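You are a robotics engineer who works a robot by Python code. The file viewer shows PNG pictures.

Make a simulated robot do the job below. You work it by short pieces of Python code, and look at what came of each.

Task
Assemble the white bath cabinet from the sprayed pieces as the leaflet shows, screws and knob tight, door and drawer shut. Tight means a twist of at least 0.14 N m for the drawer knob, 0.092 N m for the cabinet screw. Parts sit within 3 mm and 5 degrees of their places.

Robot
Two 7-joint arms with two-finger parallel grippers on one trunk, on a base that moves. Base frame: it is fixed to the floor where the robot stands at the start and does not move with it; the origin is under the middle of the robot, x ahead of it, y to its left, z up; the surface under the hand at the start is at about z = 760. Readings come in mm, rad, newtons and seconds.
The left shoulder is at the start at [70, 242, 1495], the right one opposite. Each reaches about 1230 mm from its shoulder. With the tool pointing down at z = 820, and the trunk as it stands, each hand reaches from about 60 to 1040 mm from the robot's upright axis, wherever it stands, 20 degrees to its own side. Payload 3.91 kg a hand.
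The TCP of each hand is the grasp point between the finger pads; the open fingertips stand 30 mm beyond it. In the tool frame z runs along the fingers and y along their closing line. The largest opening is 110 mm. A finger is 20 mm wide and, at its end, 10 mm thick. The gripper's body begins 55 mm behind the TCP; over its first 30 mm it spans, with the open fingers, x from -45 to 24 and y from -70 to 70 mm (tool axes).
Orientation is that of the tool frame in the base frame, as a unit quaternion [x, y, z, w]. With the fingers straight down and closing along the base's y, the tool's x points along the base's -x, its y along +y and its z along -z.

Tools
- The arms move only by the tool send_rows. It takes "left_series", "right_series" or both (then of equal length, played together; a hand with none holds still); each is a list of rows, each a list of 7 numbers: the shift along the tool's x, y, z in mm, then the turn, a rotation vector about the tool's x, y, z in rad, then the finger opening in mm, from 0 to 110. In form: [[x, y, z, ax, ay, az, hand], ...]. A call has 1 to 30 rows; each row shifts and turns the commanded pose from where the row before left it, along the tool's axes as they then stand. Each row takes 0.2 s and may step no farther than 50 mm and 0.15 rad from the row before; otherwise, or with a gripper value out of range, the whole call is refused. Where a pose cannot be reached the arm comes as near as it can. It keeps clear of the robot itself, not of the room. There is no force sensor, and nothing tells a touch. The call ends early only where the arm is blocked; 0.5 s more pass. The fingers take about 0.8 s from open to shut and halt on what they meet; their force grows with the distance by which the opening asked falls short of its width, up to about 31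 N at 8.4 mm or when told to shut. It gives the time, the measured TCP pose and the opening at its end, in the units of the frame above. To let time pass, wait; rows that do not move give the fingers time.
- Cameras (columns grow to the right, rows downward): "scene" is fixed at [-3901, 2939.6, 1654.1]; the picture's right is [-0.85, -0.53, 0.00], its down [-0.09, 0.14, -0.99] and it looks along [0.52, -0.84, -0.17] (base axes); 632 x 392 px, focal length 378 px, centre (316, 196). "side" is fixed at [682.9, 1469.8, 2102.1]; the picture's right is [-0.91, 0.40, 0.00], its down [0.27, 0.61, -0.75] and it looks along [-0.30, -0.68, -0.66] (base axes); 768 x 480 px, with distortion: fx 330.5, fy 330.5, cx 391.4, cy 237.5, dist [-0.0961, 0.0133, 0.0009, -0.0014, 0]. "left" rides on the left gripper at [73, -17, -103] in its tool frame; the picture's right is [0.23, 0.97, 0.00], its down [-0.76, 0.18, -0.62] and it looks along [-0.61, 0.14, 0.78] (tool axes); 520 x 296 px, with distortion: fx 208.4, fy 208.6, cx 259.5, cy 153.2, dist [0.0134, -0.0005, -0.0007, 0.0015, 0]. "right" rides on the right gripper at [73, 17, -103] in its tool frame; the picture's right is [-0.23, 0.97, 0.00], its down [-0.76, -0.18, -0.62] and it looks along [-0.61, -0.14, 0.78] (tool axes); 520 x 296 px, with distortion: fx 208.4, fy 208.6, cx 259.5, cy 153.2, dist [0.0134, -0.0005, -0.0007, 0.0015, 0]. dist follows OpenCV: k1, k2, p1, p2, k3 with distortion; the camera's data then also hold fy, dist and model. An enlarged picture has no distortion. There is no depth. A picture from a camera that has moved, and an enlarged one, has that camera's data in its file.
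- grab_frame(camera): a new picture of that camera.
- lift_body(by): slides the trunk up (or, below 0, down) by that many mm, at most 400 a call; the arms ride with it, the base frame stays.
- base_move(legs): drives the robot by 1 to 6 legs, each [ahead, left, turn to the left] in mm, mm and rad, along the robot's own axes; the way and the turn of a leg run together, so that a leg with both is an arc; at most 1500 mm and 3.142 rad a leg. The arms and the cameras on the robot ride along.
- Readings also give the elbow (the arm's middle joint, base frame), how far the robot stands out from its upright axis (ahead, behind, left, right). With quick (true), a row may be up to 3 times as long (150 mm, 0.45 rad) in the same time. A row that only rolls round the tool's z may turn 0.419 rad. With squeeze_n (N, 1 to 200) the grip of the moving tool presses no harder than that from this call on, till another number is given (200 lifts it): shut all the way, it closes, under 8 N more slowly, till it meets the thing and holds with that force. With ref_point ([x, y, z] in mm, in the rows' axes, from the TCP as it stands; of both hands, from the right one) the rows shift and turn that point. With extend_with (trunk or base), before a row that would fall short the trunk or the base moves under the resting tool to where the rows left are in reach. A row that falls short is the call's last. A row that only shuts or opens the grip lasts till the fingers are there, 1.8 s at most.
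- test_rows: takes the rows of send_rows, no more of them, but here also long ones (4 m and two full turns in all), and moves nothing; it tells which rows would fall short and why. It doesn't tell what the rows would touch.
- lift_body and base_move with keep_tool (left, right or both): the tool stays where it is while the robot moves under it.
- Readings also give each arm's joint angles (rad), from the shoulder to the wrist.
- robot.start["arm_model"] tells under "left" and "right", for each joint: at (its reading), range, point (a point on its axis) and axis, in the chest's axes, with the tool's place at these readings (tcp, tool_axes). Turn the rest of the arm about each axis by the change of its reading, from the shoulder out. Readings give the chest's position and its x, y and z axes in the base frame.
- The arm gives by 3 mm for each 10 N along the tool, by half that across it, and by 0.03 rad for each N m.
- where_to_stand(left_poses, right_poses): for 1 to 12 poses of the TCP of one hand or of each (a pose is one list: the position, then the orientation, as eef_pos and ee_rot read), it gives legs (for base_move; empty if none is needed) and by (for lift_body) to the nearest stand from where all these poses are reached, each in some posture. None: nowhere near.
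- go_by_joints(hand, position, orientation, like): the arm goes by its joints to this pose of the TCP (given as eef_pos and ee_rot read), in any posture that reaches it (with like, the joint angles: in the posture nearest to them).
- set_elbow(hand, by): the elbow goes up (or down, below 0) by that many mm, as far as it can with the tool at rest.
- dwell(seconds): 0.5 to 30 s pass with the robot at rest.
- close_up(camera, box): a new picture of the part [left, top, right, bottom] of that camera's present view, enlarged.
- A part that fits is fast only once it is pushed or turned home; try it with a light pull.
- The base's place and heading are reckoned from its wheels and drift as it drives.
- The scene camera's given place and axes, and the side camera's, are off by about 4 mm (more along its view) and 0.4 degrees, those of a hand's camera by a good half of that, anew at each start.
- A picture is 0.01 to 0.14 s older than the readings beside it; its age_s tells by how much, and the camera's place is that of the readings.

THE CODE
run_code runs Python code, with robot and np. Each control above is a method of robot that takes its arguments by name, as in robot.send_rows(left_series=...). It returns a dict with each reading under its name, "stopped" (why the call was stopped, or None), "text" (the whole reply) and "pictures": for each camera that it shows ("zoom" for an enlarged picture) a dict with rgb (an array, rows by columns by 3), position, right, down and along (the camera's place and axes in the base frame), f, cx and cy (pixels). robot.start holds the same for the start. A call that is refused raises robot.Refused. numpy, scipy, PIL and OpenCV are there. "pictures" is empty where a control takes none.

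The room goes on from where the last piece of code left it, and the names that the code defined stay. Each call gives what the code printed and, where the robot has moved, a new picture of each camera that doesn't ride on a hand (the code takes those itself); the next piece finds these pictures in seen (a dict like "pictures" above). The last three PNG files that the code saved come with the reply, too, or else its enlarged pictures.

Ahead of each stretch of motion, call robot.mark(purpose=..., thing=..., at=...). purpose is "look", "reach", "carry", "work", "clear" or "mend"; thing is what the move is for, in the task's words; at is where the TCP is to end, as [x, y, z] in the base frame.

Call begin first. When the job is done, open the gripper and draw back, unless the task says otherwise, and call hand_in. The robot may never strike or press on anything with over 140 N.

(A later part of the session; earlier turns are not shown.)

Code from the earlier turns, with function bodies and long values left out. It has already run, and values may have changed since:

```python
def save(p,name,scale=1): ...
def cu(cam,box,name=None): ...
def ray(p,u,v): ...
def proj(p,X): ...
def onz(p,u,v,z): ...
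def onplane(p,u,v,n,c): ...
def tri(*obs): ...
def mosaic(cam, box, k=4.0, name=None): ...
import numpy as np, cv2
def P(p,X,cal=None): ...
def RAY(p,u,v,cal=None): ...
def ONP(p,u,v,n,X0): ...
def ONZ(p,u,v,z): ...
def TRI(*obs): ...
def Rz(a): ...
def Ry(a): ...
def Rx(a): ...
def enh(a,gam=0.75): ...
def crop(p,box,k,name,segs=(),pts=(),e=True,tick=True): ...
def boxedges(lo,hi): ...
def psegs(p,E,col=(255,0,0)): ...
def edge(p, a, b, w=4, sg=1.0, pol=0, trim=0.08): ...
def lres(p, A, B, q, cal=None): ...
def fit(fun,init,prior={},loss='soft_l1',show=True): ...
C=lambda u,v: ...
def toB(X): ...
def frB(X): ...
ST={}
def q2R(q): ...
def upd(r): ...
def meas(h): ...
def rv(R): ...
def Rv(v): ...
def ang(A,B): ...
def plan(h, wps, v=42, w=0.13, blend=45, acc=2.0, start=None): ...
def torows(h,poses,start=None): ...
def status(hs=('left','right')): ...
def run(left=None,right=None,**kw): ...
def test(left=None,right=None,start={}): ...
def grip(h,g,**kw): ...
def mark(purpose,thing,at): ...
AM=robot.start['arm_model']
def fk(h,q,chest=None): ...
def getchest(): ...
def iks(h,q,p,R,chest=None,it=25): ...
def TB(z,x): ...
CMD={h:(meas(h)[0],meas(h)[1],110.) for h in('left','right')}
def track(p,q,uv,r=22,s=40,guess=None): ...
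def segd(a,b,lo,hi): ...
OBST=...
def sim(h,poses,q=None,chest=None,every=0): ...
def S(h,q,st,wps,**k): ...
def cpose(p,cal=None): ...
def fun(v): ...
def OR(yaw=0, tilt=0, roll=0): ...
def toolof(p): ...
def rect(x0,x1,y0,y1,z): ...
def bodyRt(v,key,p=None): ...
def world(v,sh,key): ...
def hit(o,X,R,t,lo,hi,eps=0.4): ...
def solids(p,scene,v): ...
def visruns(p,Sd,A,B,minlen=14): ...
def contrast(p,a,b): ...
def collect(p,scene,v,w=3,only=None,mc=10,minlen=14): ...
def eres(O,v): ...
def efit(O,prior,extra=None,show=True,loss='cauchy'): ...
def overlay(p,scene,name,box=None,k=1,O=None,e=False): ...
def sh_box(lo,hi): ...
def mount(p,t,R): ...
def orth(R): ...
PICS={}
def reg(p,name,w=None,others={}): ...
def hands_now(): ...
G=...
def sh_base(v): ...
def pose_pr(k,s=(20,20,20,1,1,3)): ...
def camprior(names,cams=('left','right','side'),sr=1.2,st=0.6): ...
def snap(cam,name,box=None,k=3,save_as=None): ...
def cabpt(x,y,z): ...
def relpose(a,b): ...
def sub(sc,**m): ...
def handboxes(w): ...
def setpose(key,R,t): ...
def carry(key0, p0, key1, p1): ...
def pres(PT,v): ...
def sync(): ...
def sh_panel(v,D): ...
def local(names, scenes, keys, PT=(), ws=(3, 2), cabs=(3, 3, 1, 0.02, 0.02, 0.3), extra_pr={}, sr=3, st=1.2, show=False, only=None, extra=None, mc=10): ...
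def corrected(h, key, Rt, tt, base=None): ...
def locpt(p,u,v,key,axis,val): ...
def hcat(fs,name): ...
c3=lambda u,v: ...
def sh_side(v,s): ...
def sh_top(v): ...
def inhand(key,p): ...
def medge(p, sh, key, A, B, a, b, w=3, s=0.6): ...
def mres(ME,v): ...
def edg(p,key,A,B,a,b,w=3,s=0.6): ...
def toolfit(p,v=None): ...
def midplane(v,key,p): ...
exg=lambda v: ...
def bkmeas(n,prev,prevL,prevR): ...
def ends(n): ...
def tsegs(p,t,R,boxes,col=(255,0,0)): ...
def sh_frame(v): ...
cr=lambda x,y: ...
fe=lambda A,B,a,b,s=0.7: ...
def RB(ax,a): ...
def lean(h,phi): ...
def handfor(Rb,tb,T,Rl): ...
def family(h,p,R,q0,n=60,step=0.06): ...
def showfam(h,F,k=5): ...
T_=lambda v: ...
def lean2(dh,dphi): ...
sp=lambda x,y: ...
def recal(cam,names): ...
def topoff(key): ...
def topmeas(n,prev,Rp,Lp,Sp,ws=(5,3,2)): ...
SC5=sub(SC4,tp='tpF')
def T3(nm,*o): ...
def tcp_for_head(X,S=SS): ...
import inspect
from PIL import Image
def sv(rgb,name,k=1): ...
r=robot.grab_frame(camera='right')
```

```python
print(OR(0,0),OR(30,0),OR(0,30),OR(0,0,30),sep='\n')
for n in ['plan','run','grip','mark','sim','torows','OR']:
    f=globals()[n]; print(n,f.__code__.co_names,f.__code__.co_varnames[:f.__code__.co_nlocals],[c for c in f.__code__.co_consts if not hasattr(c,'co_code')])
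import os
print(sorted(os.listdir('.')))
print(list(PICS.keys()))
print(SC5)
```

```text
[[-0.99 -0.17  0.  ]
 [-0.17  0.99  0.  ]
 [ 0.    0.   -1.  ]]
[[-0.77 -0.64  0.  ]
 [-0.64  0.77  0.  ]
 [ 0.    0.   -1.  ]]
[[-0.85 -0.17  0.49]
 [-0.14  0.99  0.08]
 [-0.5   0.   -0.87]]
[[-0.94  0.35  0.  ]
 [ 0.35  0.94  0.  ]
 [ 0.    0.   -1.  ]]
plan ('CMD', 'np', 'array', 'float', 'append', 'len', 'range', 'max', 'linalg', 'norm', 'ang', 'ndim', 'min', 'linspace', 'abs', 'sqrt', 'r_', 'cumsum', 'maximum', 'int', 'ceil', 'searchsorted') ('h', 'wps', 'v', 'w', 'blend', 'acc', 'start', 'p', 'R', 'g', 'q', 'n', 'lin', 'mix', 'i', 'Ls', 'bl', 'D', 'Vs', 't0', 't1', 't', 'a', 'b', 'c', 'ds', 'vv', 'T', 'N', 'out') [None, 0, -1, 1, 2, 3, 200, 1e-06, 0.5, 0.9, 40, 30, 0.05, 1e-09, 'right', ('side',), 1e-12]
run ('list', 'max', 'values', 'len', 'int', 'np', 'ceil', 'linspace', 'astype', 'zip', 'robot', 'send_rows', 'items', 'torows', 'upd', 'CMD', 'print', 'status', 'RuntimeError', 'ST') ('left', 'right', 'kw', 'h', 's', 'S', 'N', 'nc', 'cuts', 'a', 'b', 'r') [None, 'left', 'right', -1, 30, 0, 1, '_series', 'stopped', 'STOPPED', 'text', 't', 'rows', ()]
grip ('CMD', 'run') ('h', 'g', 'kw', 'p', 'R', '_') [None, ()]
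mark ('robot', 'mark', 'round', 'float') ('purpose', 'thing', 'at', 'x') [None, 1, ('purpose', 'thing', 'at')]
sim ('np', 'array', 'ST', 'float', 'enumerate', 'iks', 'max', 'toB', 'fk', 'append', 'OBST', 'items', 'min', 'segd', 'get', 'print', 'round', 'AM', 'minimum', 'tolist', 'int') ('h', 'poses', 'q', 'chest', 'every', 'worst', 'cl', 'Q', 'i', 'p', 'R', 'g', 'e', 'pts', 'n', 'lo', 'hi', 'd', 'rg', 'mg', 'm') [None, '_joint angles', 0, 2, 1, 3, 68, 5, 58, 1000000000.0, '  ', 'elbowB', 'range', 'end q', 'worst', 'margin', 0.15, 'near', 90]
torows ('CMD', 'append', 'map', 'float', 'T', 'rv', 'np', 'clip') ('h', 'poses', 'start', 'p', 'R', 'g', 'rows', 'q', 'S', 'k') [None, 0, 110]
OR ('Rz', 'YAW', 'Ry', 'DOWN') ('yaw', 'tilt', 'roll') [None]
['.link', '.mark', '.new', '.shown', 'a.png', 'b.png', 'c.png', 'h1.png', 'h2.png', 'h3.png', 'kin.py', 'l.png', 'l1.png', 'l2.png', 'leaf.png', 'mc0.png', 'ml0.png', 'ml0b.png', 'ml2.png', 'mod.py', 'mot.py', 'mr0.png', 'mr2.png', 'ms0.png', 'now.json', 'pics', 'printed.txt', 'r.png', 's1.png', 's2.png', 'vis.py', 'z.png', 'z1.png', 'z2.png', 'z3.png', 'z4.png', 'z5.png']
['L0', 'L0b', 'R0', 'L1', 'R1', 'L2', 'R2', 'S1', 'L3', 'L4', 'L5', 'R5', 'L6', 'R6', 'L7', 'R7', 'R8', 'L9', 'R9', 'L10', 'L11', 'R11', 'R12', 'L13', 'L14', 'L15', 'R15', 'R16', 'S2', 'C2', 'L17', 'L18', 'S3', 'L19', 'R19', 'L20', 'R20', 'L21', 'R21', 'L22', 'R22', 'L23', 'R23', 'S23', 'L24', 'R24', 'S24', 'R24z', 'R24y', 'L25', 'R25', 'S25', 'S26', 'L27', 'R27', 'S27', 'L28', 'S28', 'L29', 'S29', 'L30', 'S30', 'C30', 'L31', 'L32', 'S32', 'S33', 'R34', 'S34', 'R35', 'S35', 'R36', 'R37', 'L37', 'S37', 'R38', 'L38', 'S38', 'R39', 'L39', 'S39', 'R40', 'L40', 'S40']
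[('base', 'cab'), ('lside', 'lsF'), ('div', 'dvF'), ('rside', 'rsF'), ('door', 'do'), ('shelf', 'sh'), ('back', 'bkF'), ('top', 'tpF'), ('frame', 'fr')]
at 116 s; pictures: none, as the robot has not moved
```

```python
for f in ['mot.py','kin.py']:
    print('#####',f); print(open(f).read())
Image.open('leaf.png').save('a.png')
```

```text
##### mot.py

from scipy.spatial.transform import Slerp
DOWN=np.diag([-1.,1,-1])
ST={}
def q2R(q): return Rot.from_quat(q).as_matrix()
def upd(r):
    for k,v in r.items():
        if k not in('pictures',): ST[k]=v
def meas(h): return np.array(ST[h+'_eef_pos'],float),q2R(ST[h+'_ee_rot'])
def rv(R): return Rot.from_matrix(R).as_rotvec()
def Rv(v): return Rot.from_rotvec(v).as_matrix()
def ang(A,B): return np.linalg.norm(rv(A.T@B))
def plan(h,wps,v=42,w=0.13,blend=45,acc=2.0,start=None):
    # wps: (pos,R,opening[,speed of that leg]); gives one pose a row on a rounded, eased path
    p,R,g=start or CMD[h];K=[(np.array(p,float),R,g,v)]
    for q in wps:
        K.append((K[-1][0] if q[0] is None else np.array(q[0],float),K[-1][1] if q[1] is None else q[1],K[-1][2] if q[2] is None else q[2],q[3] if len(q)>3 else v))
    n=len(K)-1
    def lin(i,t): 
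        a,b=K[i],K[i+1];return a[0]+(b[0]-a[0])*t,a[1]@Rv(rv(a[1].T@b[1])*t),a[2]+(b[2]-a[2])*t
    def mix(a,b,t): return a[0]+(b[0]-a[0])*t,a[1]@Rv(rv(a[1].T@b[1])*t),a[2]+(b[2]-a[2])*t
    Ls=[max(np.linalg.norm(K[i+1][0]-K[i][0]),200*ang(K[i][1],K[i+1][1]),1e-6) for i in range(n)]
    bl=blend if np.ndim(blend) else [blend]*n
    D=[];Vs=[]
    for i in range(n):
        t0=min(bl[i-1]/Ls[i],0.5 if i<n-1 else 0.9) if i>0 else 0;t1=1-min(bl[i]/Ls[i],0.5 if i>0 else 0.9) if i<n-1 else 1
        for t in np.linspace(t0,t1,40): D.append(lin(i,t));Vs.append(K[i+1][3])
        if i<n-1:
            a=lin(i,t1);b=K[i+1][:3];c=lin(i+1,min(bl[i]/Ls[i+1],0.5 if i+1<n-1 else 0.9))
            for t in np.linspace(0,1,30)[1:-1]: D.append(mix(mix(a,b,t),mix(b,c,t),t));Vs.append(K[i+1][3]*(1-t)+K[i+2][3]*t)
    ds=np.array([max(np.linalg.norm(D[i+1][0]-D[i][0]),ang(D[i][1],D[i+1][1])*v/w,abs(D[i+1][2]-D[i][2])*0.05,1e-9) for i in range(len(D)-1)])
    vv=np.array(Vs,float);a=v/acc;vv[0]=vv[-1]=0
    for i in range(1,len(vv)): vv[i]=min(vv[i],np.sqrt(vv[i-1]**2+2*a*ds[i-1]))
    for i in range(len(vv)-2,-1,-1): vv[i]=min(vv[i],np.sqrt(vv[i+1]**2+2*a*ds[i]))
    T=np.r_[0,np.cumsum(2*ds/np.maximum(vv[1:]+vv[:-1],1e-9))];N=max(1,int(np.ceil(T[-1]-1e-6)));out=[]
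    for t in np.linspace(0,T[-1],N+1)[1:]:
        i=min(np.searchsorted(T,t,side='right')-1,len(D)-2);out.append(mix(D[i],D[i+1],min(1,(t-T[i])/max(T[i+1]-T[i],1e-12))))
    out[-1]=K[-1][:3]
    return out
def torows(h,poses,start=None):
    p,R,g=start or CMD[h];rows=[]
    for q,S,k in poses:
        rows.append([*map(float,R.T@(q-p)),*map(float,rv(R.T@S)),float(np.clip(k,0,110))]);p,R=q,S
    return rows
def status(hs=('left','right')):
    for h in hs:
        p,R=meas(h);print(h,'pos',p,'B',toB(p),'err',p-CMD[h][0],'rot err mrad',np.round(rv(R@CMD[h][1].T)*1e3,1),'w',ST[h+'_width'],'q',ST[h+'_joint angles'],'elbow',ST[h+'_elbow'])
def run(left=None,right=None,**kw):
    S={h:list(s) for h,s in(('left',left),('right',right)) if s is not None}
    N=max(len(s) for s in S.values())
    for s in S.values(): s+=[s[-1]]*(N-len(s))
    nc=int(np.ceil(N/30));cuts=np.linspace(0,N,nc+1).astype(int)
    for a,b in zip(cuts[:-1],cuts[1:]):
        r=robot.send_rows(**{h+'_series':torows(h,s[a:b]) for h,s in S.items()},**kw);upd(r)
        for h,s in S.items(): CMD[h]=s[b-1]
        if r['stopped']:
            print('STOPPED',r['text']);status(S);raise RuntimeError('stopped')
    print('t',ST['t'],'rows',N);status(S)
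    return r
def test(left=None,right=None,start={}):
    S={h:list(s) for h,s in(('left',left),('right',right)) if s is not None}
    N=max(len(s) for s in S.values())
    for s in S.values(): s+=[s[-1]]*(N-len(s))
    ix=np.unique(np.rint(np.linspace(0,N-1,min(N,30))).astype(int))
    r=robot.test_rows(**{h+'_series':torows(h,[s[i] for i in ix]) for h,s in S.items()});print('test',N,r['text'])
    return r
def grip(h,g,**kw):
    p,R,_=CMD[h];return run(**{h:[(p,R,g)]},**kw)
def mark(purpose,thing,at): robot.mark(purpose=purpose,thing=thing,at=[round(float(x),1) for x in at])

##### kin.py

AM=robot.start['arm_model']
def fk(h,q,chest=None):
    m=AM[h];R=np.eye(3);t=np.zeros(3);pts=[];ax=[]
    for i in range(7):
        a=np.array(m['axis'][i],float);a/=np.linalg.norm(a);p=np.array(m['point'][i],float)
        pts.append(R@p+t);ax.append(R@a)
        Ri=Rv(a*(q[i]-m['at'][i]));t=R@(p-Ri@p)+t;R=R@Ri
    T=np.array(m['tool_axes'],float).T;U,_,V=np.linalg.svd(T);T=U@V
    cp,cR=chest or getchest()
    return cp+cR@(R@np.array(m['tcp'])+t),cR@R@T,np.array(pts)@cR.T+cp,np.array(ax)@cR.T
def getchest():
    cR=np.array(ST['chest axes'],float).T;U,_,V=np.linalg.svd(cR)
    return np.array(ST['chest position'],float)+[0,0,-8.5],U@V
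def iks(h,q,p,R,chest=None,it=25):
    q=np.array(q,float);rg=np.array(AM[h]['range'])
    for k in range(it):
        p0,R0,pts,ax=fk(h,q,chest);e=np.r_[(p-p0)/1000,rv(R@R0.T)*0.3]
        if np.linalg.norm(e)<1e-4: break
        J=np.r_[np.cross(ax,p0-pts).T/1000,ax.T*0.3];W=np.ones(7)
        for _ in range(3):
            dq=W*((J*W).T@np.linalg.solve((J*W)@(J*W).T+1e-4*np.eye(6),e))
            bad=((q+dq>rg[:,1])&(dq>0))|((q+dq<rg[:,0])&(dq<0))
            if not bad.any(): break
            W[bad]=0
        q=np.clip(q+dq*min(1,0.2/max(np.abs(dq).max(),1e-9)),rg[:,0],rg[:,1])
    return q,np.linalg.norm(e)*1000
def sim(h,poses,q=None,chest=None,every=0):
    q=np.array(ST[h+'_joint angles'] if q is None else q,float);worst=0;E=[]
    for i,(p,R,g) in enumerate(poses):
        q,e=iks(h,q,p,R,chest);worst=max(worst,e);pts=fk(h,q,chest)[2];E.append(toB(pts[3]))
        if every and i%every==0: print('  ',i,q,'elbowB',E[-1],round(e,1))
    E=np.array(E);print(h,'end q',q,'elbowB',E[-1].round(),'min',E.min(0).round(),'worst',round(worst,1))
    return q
at 116 s; pictures: a.png
```

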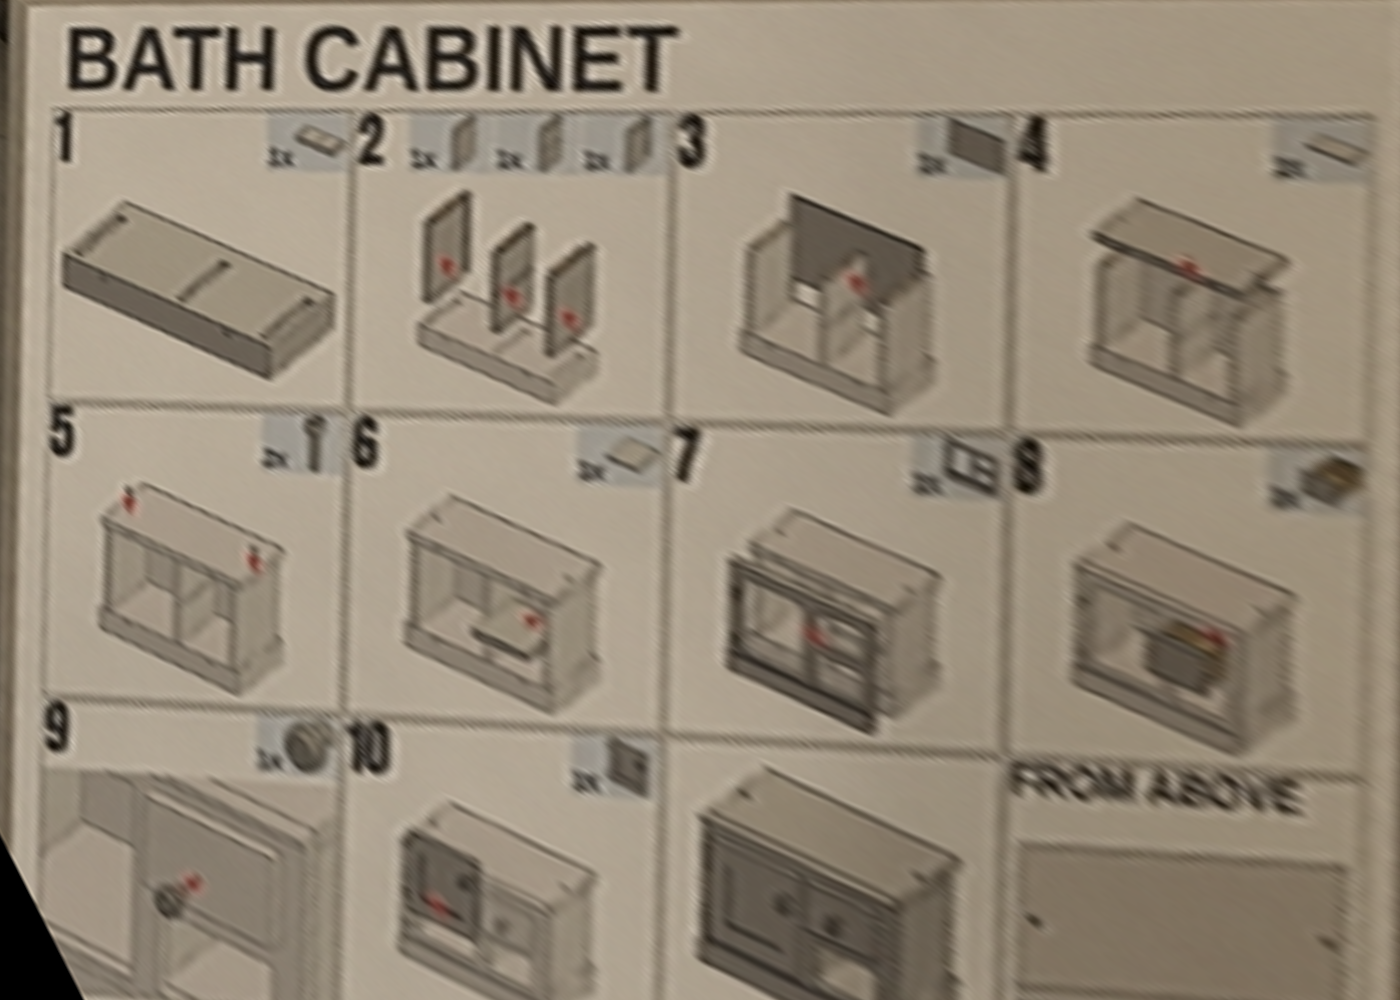

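```python
p,S_,_=CMD['right']
print(toB(p),S_)
s1=frB([502.3,-241.3,781.0]); s2=frB([502.6,-286.2,781.0])
h1=cabpt(80,-180,218.5); h2=cabpt(80,180,218.5); print(toB(h1),toB(h2))
up=np.array([0,0,1.])
st=(p+[0,0,2],S_,40)
for tilt in (18,25):
  SS=OR(0,tilt)
  for var in range(3):
    Smid=RB('y',70 if var==0 else 60)@S_
    if var==2: Smid=RB('y',45)@RB('z',-25)@S_
    wps=[(p+[0,0,2]+frB([-88,0,0]),S_,40),(frB([505,-120,960]),Smid,30),(tcp_for_head(s1,SS)+up*35,SS,26)]
    ps=plan('right',wps,start=st); print(tilt,var,len(ps))
    q=sim('right',ps)
    st2=(tcp_for_head(s1,SS)+up*35,SS,26)
    q=S('right',q,st2,[(tcp_for_head(s1,SS),SS,26),(frB([510,-200,1075]),SS,26),(tcp_for_head(h1+up*25,SS),SS,26)])
```

```text
[ 625.54   29.02 1019.39] [[ 0.17  0.01  0.99]
 [-0.99 -0.    0.17]
 [ 0.01 -1.    0.01]]
[ 672.1  -156.08 1030.1 ] [ 670.83  203.92 1030.19]
18 0 25
right end q [ 0.08 -0.22  0.87  1.89  0.03 -1.57 -0.89] elbowB [129. 148. 958.] worst 0.1 margin {} near {}
right end q [ 0.49 -0.31  0.73  1.99 -0.37 -1.89 -0.84] elbowB [ 330.  197. 1039.] worst 0.0 margin {2: 0.09, 6: 0.01} near {}
18 1 24
right end q [ 0.07 -0.22  0.85  1.89  0.04 -1.57 -0.88] elbowB [125. 144. 956.] worst 0.1 margin {} near {}
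right end q [ 0.48 -0.31  0.72  1.99 -0.36 -1.89 -0.83] elbowB [ 328.  194. 1038.] worst 0.0 margin {2: 0.09, 6: 0.01} near {}
18 2 23
right end q [ 0.26 -0.34  1.08  1.89 -0.11 -1.57 -1.11] elbowB [210. 203. 988.] worst 0.1 margin {2: 0.0} near {}
right end q [ 0.54 -0.36  0.8   1.99 -0.43 -1.86 -0.91] elbowB [ 347.  220. 1059.] worst 0.0 margin {2: 0.04, 6: 0.04} near {}
25 0 25
right end q [ 0.07 -0.25  0.9   1.91  0.14 -1.49 -0.93] elbowB [119. 159. 959.] worst 0.1 margin {} near {}
right end q [ 0.37 -0.23  0.63  2.03 -0.15 -1.84 -0.7 ] elbowB [ 281.  156. 1003.] worst 0.0 margin {2: 0.14, 6: 0.08} near {}
25 1 24
right end q [ 0.05 -0.24  0.88  1.91  0.15 -1.49 -0.91] elbowB [111. 153. 957.] worst 0.1 margin {} near {}
right end q [ 0.36 -0.21  0.62  2.03 -0.13 -1.84 -0.68] elbowB [275. 147. 999.] worst 0.0 margin {6: 0.08} near {}
25 2 22
right end q [ 0.22 -0.35  1.09  1.91  0.03 -1.51 -1.13] elbowB [193. 207. 984.] worst 0.1 margin {2: 0.0} near {}
right end q [ 0.5  -0.37  0.8   2.03 -0.31 -1.79 -0.9 ] elbowB [ 329.  225. 1049.] worst 0.0 margin {2: 0.03, 6: 0.1} near {}
at 116 s; pictures: none, as the robot has not moved
```

```python
for yaw,roll in ((25,0),(45,0),(0,40),(0,-40),(25,30),(20,-30)):
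    SS=OR(yaw,20,roll)
    Smid=RB('z',20)@RB('y',60)@S_
    wps=[(p+[0,0,2]+frB([-88,0,0]),S_,40),(frB([505,-120,960]),Smid,30),(tcp_for_head(s1,SS)+up*35,SS,26)]
    ps=plan('right',wps,start=st); print(yaw,roll,len(ps))
    q=sim('right',ps)
    st2=(tcp_for_head(s1,SS)+up*35,SS,26)
    q=S('right',q,st2,[(tcp_for_head(s1,SS),SS,26),(frB([510,-200,1075]),SS,26),(tcp_for_head(h1+up*25,SS),SS,26)])
```

```text
25 0 23
right end q [-0.13  0.08  0.59  1.85  0.43 -1.58 -0.96] elbowB [ 19.  -7. 950.] worst 0.1 margin {} near {'wall': 73}
right end q [ 0.22  0.21  0.32  1.96  0.39 -1.95 -0.59] elbowB [208. -68. 980.] worst 0.1 margin {6: 0.0} near {'wall': 73}
45 0 21
right end q [-0.17  0.21  0.5   1.81  0.59 -1.63 -1.18] elbowB [  4. -75. 963.] worst 0.1 margin {} near {'wall': 53}
right end q [ 0.2   0.35  0.24  1.91  0.64 -1.95 -0.77] elbowB [ 198. -141. 1000.] worst 0.1 margin {6: 0.02} near {'wall': 53}
0 40 32
right end q [ 0.1  -0.24  0.9   1.9   0.05 -1.55 -0.23] elbowB [135. 156. 960.] worst 0.1 margin {} near {}
right end q [ 0.4  -0.22  0.63  2.   -0.23 -1.9  -0.02] elbowB [ 297.  153. 1010.] worst 0.1 margin {2: 0.15, 6: 0.01} near {}
0 -40 21
right end q [-0.2   0.1   0.51  1.9   0.33 -1.46 -1.15] elbowB [-12. -16. 954.] worst 0.1 margin {} near {}
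right end q [ 0.2   0.17  0.3   2.    0.21 -1.91 -0.91] elbowB [202. -47. 974.] worst 0.0 margin {6: 0.06} near {}
25 30 27
right end q [-0.03 -0.05  0.73  1.85  0.3  -1.65 -0.6 ] elbowB [ 70.  59. 945.] worst 0.1 margin {} near {'wall': 72}
right end q [ 0.21  0.24  0.3   1.96  0.43 -1.94 -0.03] elbowB [203. -84. 983.] worst 0.0 margin {6: 0.02} near {'wall': 72}
20 -30 20
right end q [-0.21  0.19  0.48  1.87  0.5  -1.5  -1.26] elbowB [-19. -61. 963.] worst 0.1 margin {} near {'wall': 80}
right end q [ 0.19  0.26  0.28  1.98  0.42 -1.91 -0.97] elbowB [195. -94. 983.] worst 0.0 margin {6: 0.06} near {'wall': 80}
at 116 s; pictures: none, as the robot has not moved
```

```python
SS=OR(18,22)
Smid=RB('z',12)@RB('y',55)@S_
pre=[(p+[0,0,2],S_,40)]
hov=tcp_for_head(s1,SS)+up*28
ps=plan('right',[(p+[0,0,2]+frB([-88,0,0]),S_,40),(frB([500,-130,950]),Smid,30),(hov,SS,26)],start=st,blend=[25,60,45])
q=sim('right',ps)
mark('clear','top',p+frB([-88,0,2]))
run(right=pre)
k=4
mark('reach','cabinet screw',hov)
run(right=ps)
R41=snap('right','R41',save_as='a.png')
S41=mosaic('side',[235,200,350,300],6,'b.png')
```

```text
right end q [-0.1  -0.01  0.67  1.86  0.36 -1.55 -0.95] elbowB [ 37.  40. 946.] worst 0.1 margin {} near {'wall': 79}
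t 118.1 rows 1
right pos [ 611.8  131.4 1022. ] B [ 625.1    28.62 1022.  ] err [-0.37 -0.46  0.61] rot err mrad [ 0.7 -3.1  1.8] w 39.8 q [-0.309, -0.012, 0.073, 2.059, 0.459, -0.183, -2.016] elbow [-73.6, 50.7, 971.3]
t 123.2 rows 23
right pos [ 529.5 -159.2  832. ] B [ 495.96 -244.41  832.  ] err [ 0.45 -0.89 -0.93] rot err mrad [0.3 3.  1.4] w 26.9 q [-0.115, -0.003, 0.665, 1.852, 0.386, -1.531, -0.942] elbow [24.1, 41.1, 954.8]
at 123 s; pictures: scene, side, a.png, b.png
```

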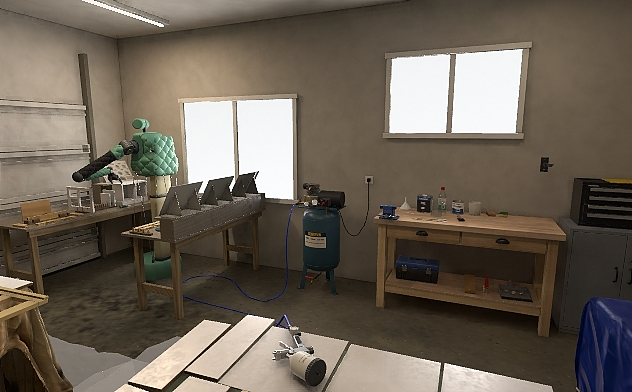

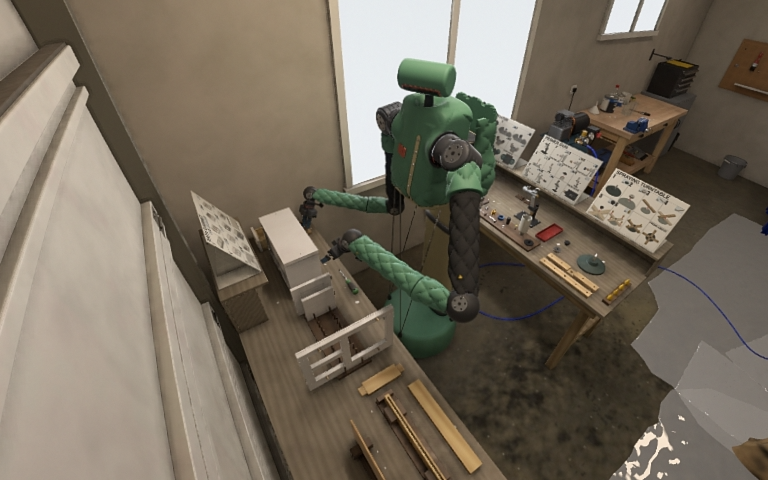

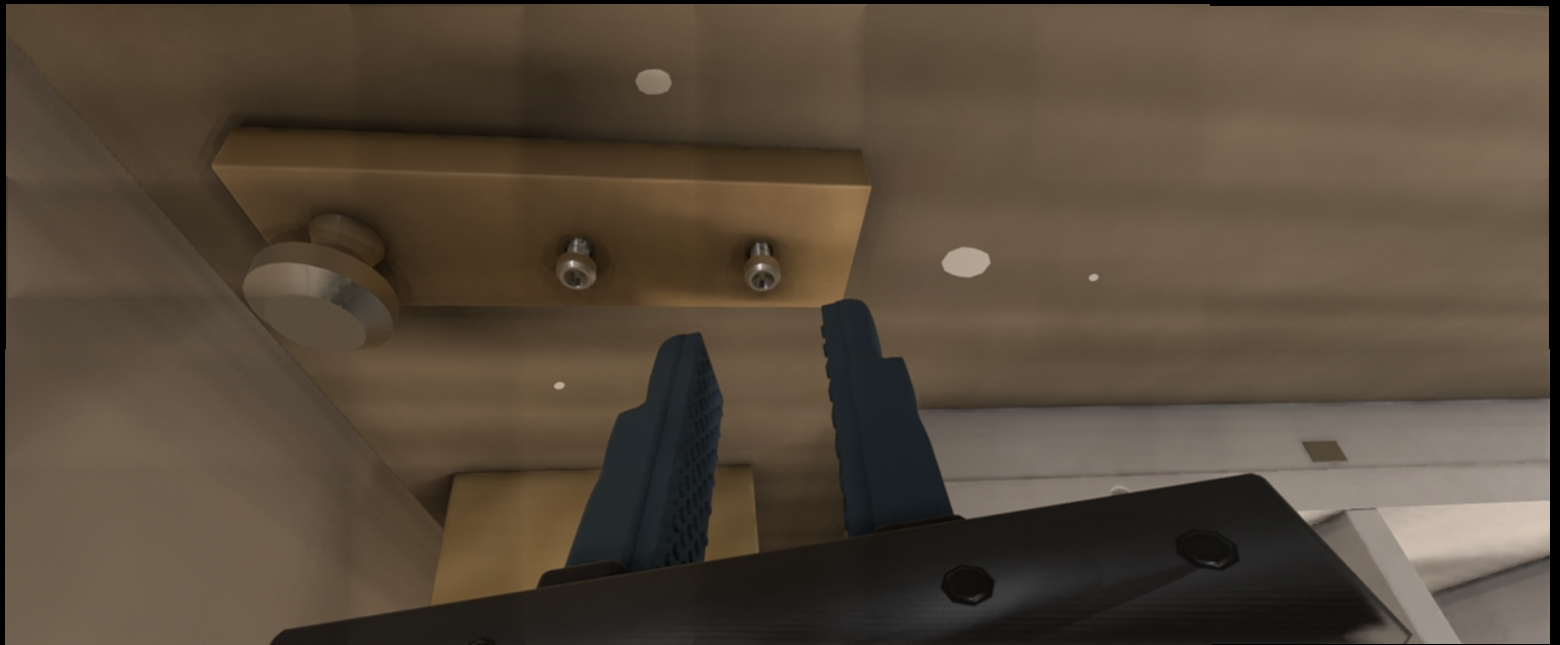

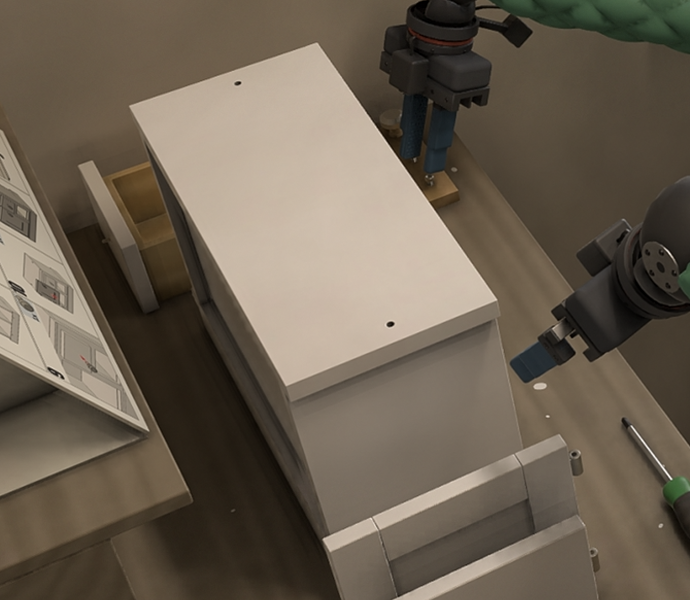

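```python
R41z=snap('right','R41z',box=(170,62,280,112),k=12)
print(R41z['f'],R41z['cx'],R41z['cy'],R41z['rgb'].shape)
def circ(c,r,n=[0,0,1],N=24):
    n=np.array(n,float);n/=np.linalg.norm(n);a=np.cross(n,[1,0.1,0.01]);a/=np.linalg.norm(a);b=np.cross(n,a)
    Q=[np.array(c)+r*(a*np.cos(t)+b*np.sin(t)) for t in np.linspace(0,2*np.pi,N+1)]
    return [(Q[i],Q[i+1]) for i in range(N)]
E=[]
for s in (s1,s2): E+=circ([s[0],s[1],782.7],4.65)+circ([s[0],s[1],772.7],2.5)
H,W=R41z['rgb'].shape[:2]
crop(R41z,[0,0,W,H],1,'a.png',psegs(R41z,E),e=False)
crop(R41z,[0,0,W,H],1,'b.png',e=True)
z=mosaic('side',[332,262,362,300],24,'c.png')
```

```text
2500.8 1074.0 1094.3999999999999 (600, 1320, 3)
at 123 s; pictures: a.png, b.png, c.png
```

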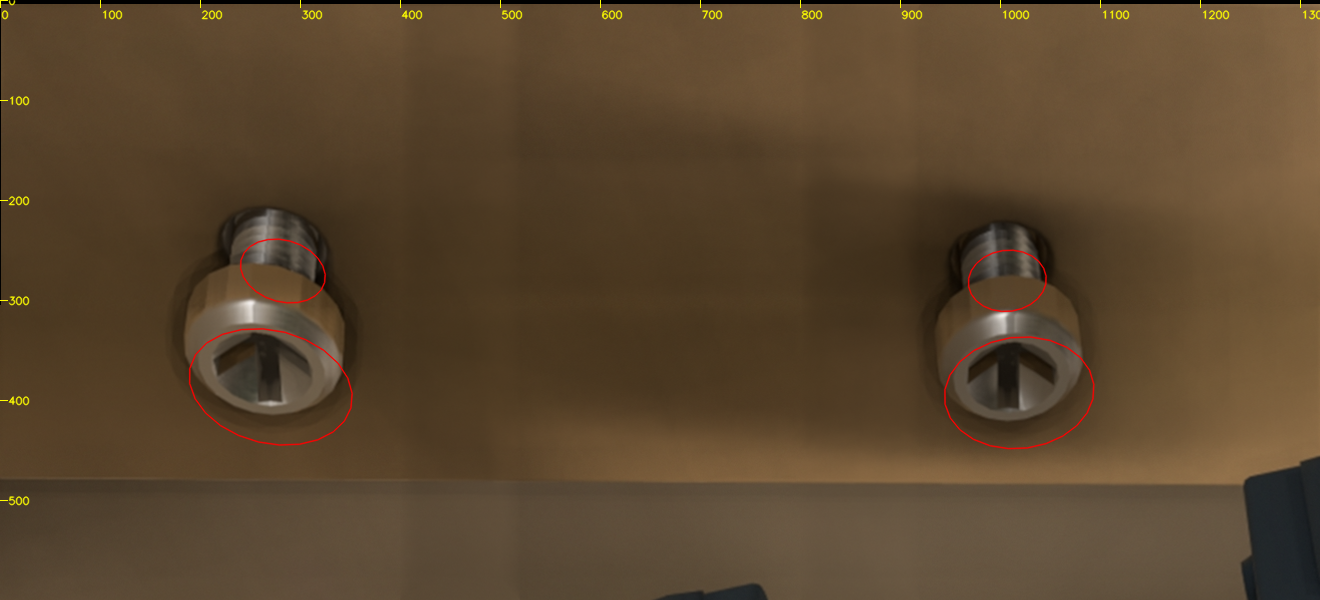

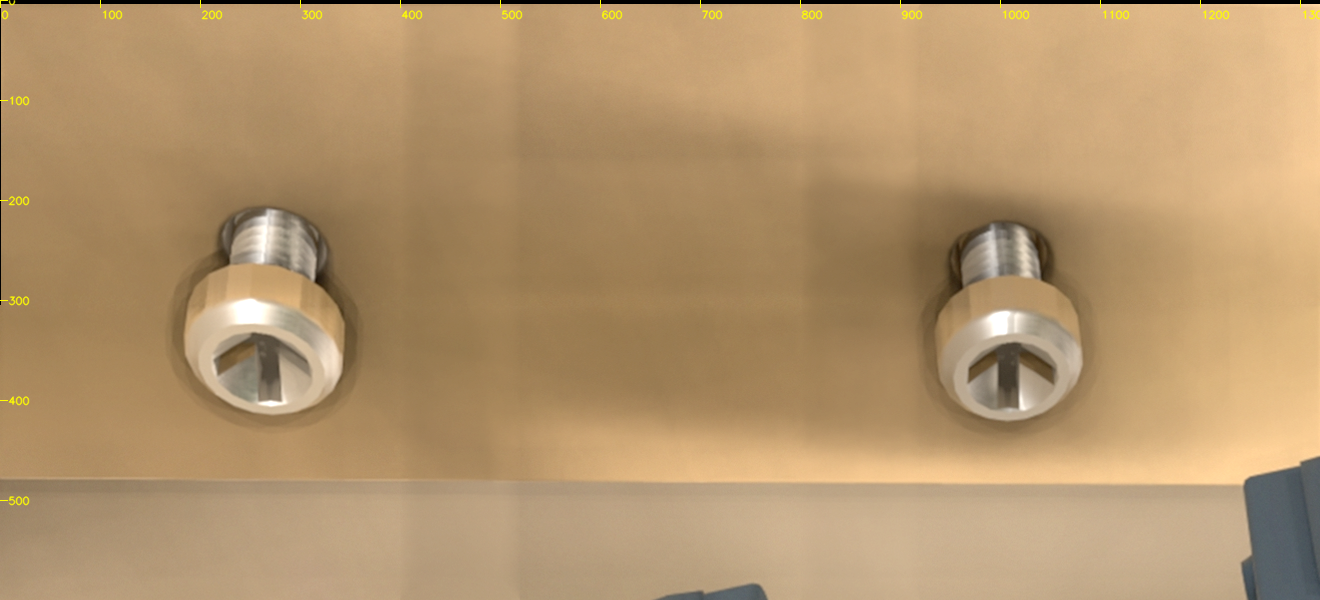

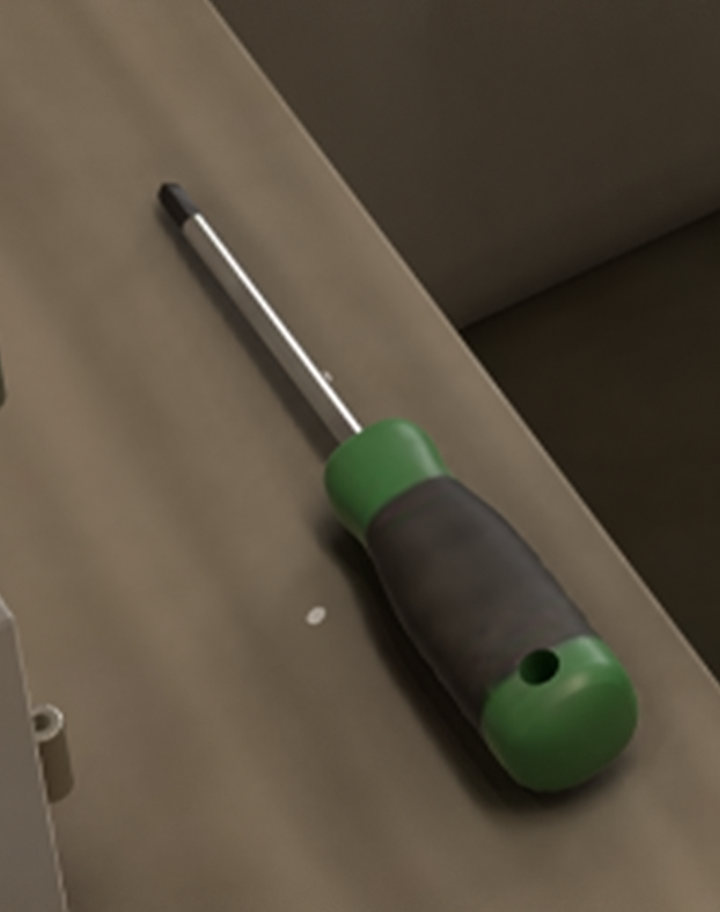

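```python
for zb in (771.5,772.7,774):
    a=ONZ(R41z,1001,258,zb);b=ONZ(R41z,272,245,zb);print(zb,toB(a),toB(b),np.linalg.norm(a-b))
for zb in (781.5,782.7,784):
    a=ONZ(R41z,1007,381,zb);b=ONZ(R41z,263,369,zb);print(zb,toB(a),toB(b),np.linalg.norm(a-b))
# block top corners
for u,v in ((213,165),(871,186),(845,300)): print(toB(ONZ(R41,u,v,772.7)))
for u,v in ((238,127),(861,150)): print(toB(ONZ(R41,u,v,761)),toB(ONZ(R41,u,v,760)))
S41z=snap('side','S41z',box=(292,212,318,240),k=30)
E=circ([s1[0],s1[1],782.7],4.65)+circ([s1[0],s1[1],772.7],2.5)+circ([s2[0],s2[1],782.7],4.65)
t,R=meas('right');w=ST['right_width']/2
sg=psegs(S41z,E)+tsegs(S41z,t,R,[([-10,w,0],[10,w+10,30]),([-10,-w-10,0],[10,-w,30])],(0,255,0))
H,W=S41z['rgb'].shape[:2];crop(S41z,[0,0,W,H],1,'a.png',sg)
sg=tsegs(R41,t,R,[([-10,w,0],[10,w+10,30]),([-10,-w-10,0],[10,-w,30])],(0,255,0))
crop(R41,[550,200,1000,560],2.5,'b.png',sg)
```

```text
771.5 [ 501.53 -241.65  771.5 ] [ 501.65 -286.76  771.5 ] 45.109432192788205
772.7 [ 500.48 -241.82  772.7 ] [ 500.6 -286.5  772.7] 44.68042523465671
774 [ 499.34 -242.    774.  ] [ 499.46 -286.22  774.  ] 44.21566769668093
781.5 [ 502.41 -241.94  781.5 ] [ 502.25 -286.68  781.5 ] 44.74101819119661
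782.7 [ 501.26 -242.12  782.7 ] [ 501.1 -286.4  782.7] 44.278889930358424
784 [ 500.02 -242.32  784.  ] [ 499.86 -286.1   784.  ] 43.77825098111708
[ 481.39 -355.02  772.7 ]
[ 481.   -217.53  772.7 ]
[ 517.46 -216.49  772.7 ]
[ 480.57 -353.58  761.  ] [ 481.22 -354.27  760.  ]
[ 479.81 -218.33  761.  ] [ 480.46 -218.02  760.  ]
at 123 s; pictures: a.png, b.png
```

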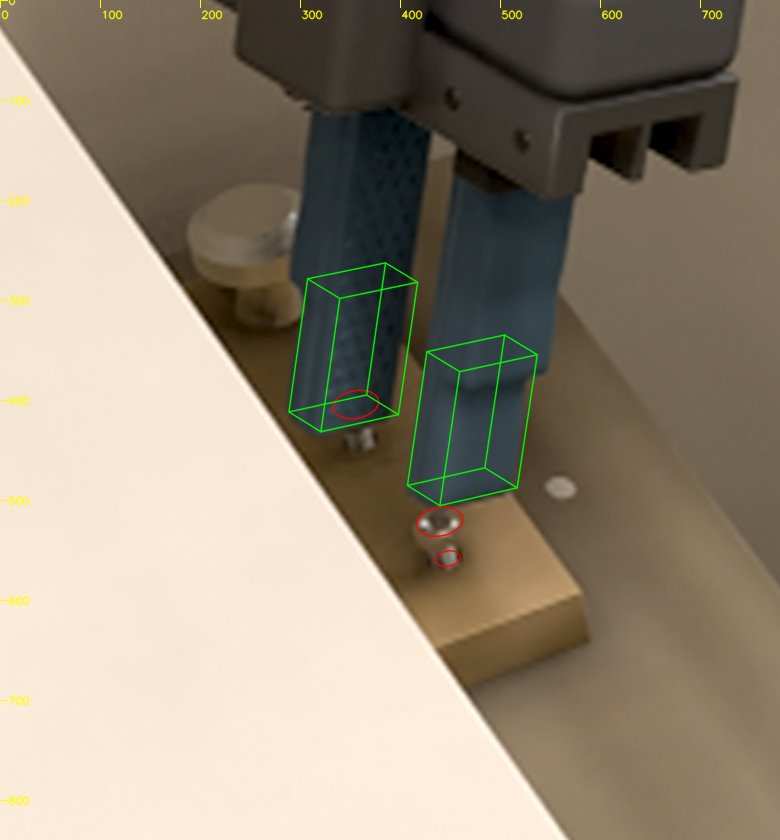

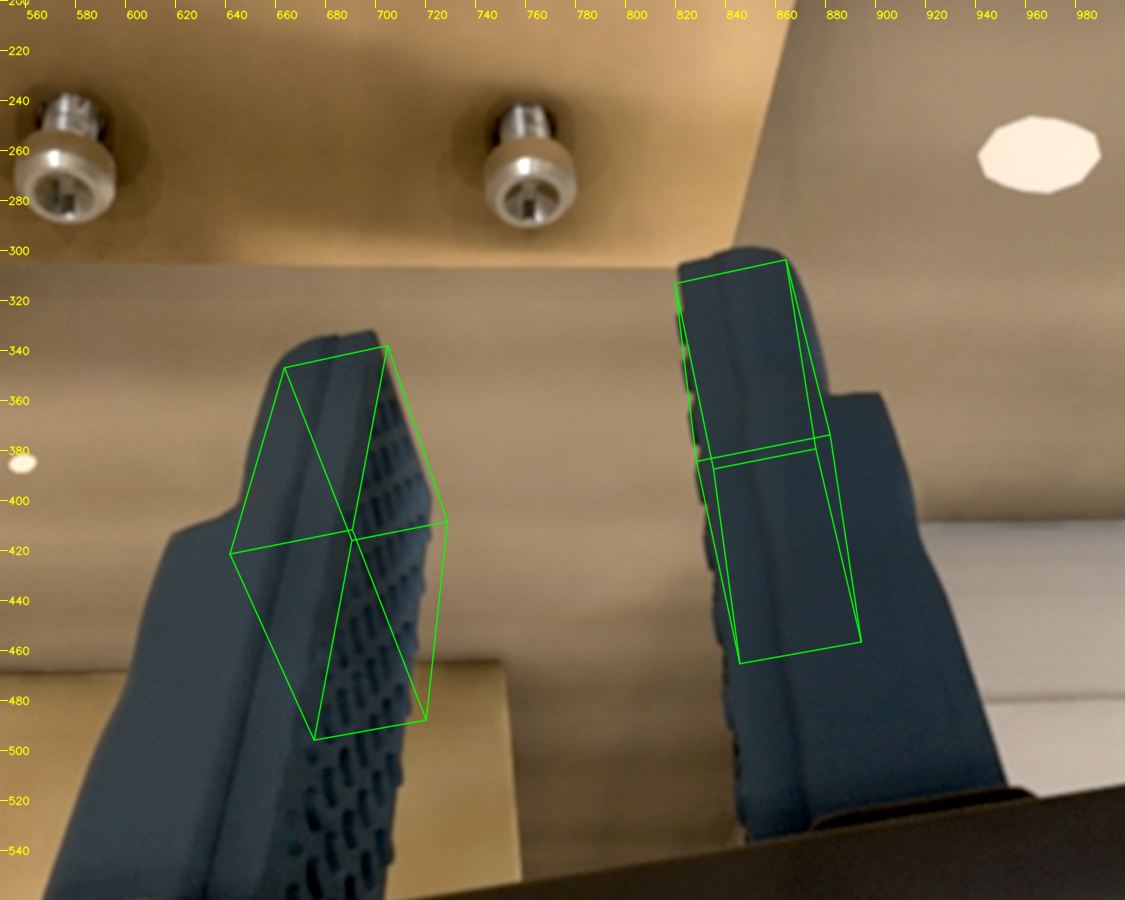

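```python
s1=frB([501.8,-241.9,780.2]); s2=frB([501.8,-286.6,780.2])
HT=np.array([4.3,0,25.8])
def err(h): return meas(h)[0]-CMD[h][0]
tg=s1-SS@HT-0.7*err('right')
mark('reach','cabinet screw',tg)
run(right=plan('right',[(tg,SS,22,16)]))
R42=snap('right','R42',box=(200,70,320,170),k=8,save_as='a.png')
t,R=meas('right');print('head in tool',R.T@(s1-t))
```

```text
t 124.2 rows 3
right pos [ 529.8 -159.4  805.8] B [ 496.23 -244.66  805.8 ] err [ 0.31 -1.64 -0.58] rot err mrad [ 2.6 -4.9 -0.4] w 21.9 q [-0.115, -0.012, 0.668, 1.801, 0.387, -1.478, -0.969] elbow [22.2, 45.8, 956.4]
head in tool [ 4.03  0.9  26.02]
at 124 s; pictures: scene, side, a.png
```

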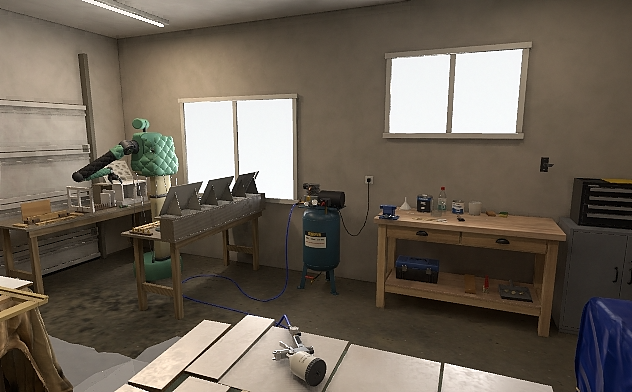

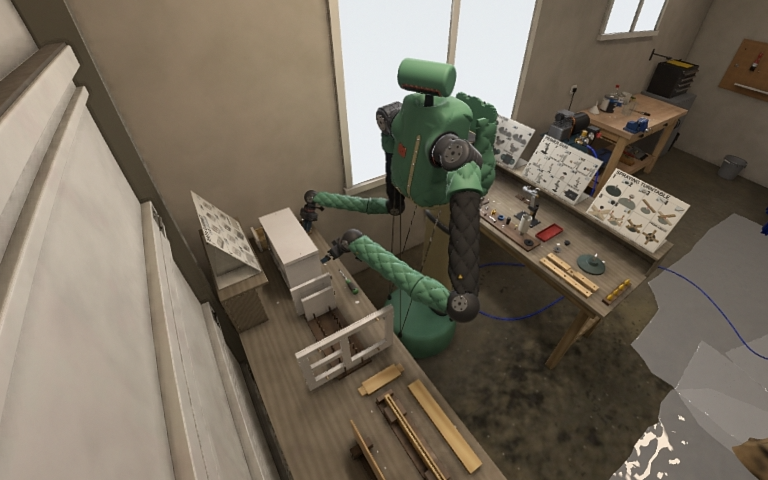

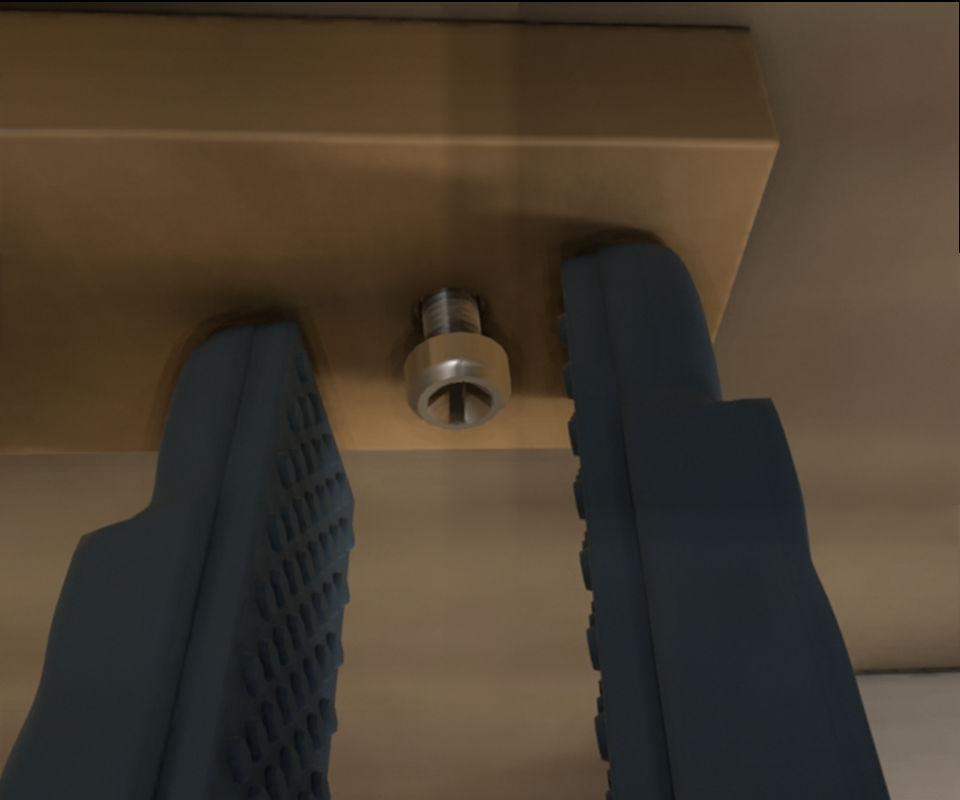

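```python
p,R,_=CMD['right']
p=p+R@[0,0.7,0]
run(right=[(p,R,0),(p,R,0),(p,R,0),(p,R,0),(p,R,0)],squeeze_n=14)
R43=snap('right','R43',box=(200,70,320,170),k=8,save_as='a.png')
```

```text
t 126.2 rows 5
right pos [ 530.9 -156.7  806.5] B [ 497.76 -242.17  806.5 ] err [1.73 0.44 0.12] rot err mrad [-2.2 -1.7 -1.4] w 8.2 q [-0.115, -0.012, 0.665, 1.805, 0.382, -1.48, -0.965] elbow [22.2, 45.8, 956.4]
at 126 s; pictures: scene, side, a.png
```

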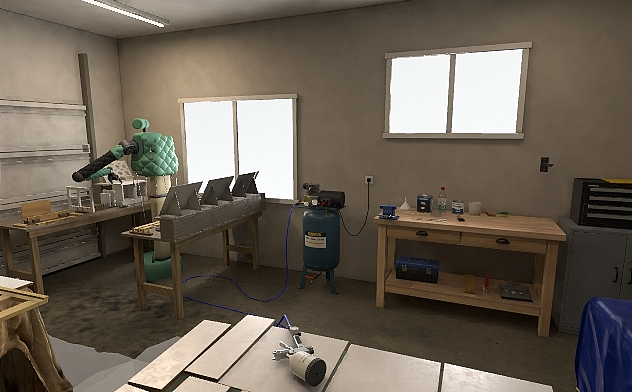

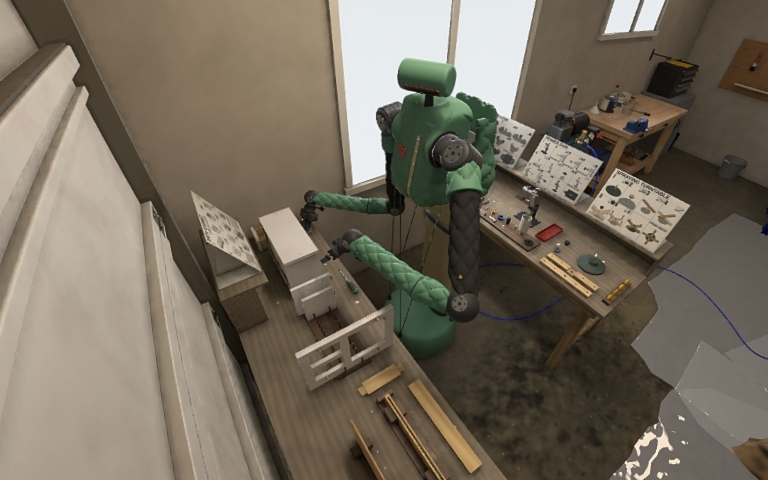

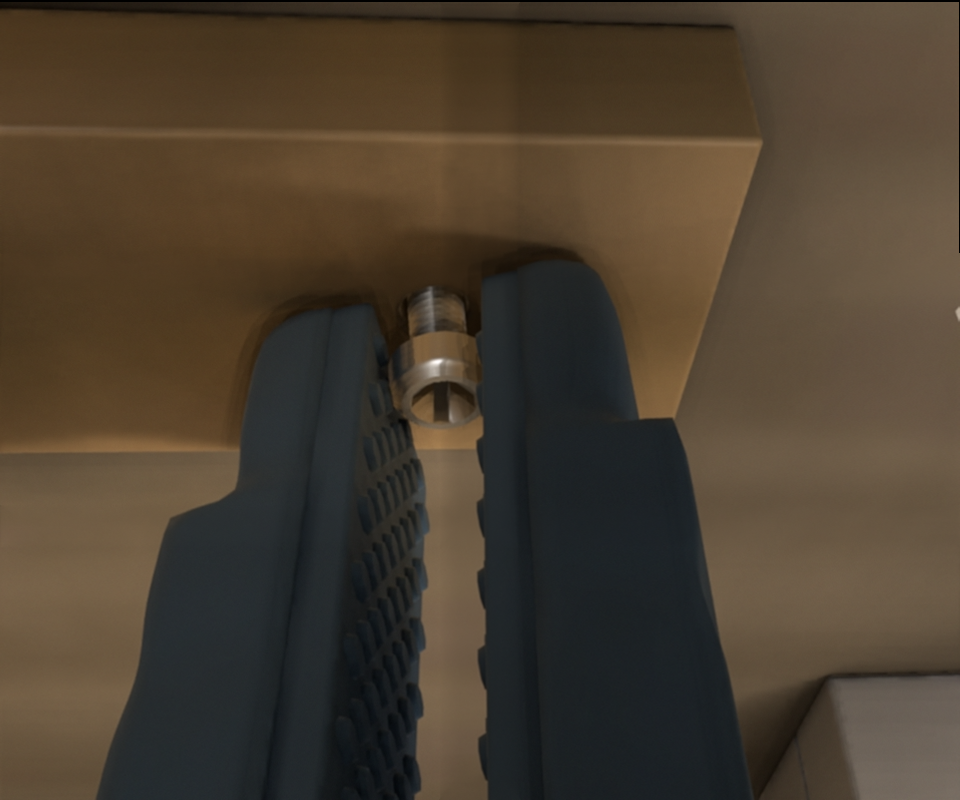

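```python
p,R,_=CMD['right']
hov=h1+up*27-SS@HT
Sm=OR(14,30)
ps=plan('right',[(p+up*40,SS,0,20),(frB([520,-200,1088]),Sm,0),(hov+up*10,SS,0),(hov,SS,0,12)],blend=[18,60,8,8])
q=sim('right',ps)
tips=np.array([toB(a+b@(HT)+b@SS.T@[0,0,-20]) for a,b,c in ps]);print(tips.round())
mark('carry','cabinet screw',hov)
run(right=ps)
R44=snap('right','R44',box=(200,60,320,160),k=8,save_as='a.png')
S44=snap('side','S44',box=(262,198,292,226),k=28,save_as='b.png')
```

```text
right end q [ 0.26  0.06  0.43  1.99  0.22 -1.96 -0.64] elbowB [231.   5. 974.] worst 0.1 margin {6: 0.03} near {'wall': 80}
[[ 501. -241.  771.]
 [ 501. -240.  791.]
 [ 504. -237.  823.]
 [ 509. -229.  863.]
 [ 514. -222.  903.]
 [ 519. -215.  944.]
 [ 524. -208.  984.]
 [ 537. -199. 1021.]
 [ 568. -187. 1042.]
 [ 605. -176. 1045.]
 [ 642. -165. 1046.]
 [ 669. -157. 1046.]
 [ 672. -156. 1037.]]
t 129.3 rows 13
right pos [ 682.7  -47.1 1083.3] B [ 665.56 -159.13 1083.3 ] err [-0.91 -1.47  0.67] rot err mrad [ 0.1 -1.1 -2.9] w 8.2 q [0.241, 0.059, 0.443, 2.007, 0.234, -1.95, -0.648] elbow [218.6, 47.7, 976.6]
at 129 s; pictures: scene, side, a.png, b.png
```

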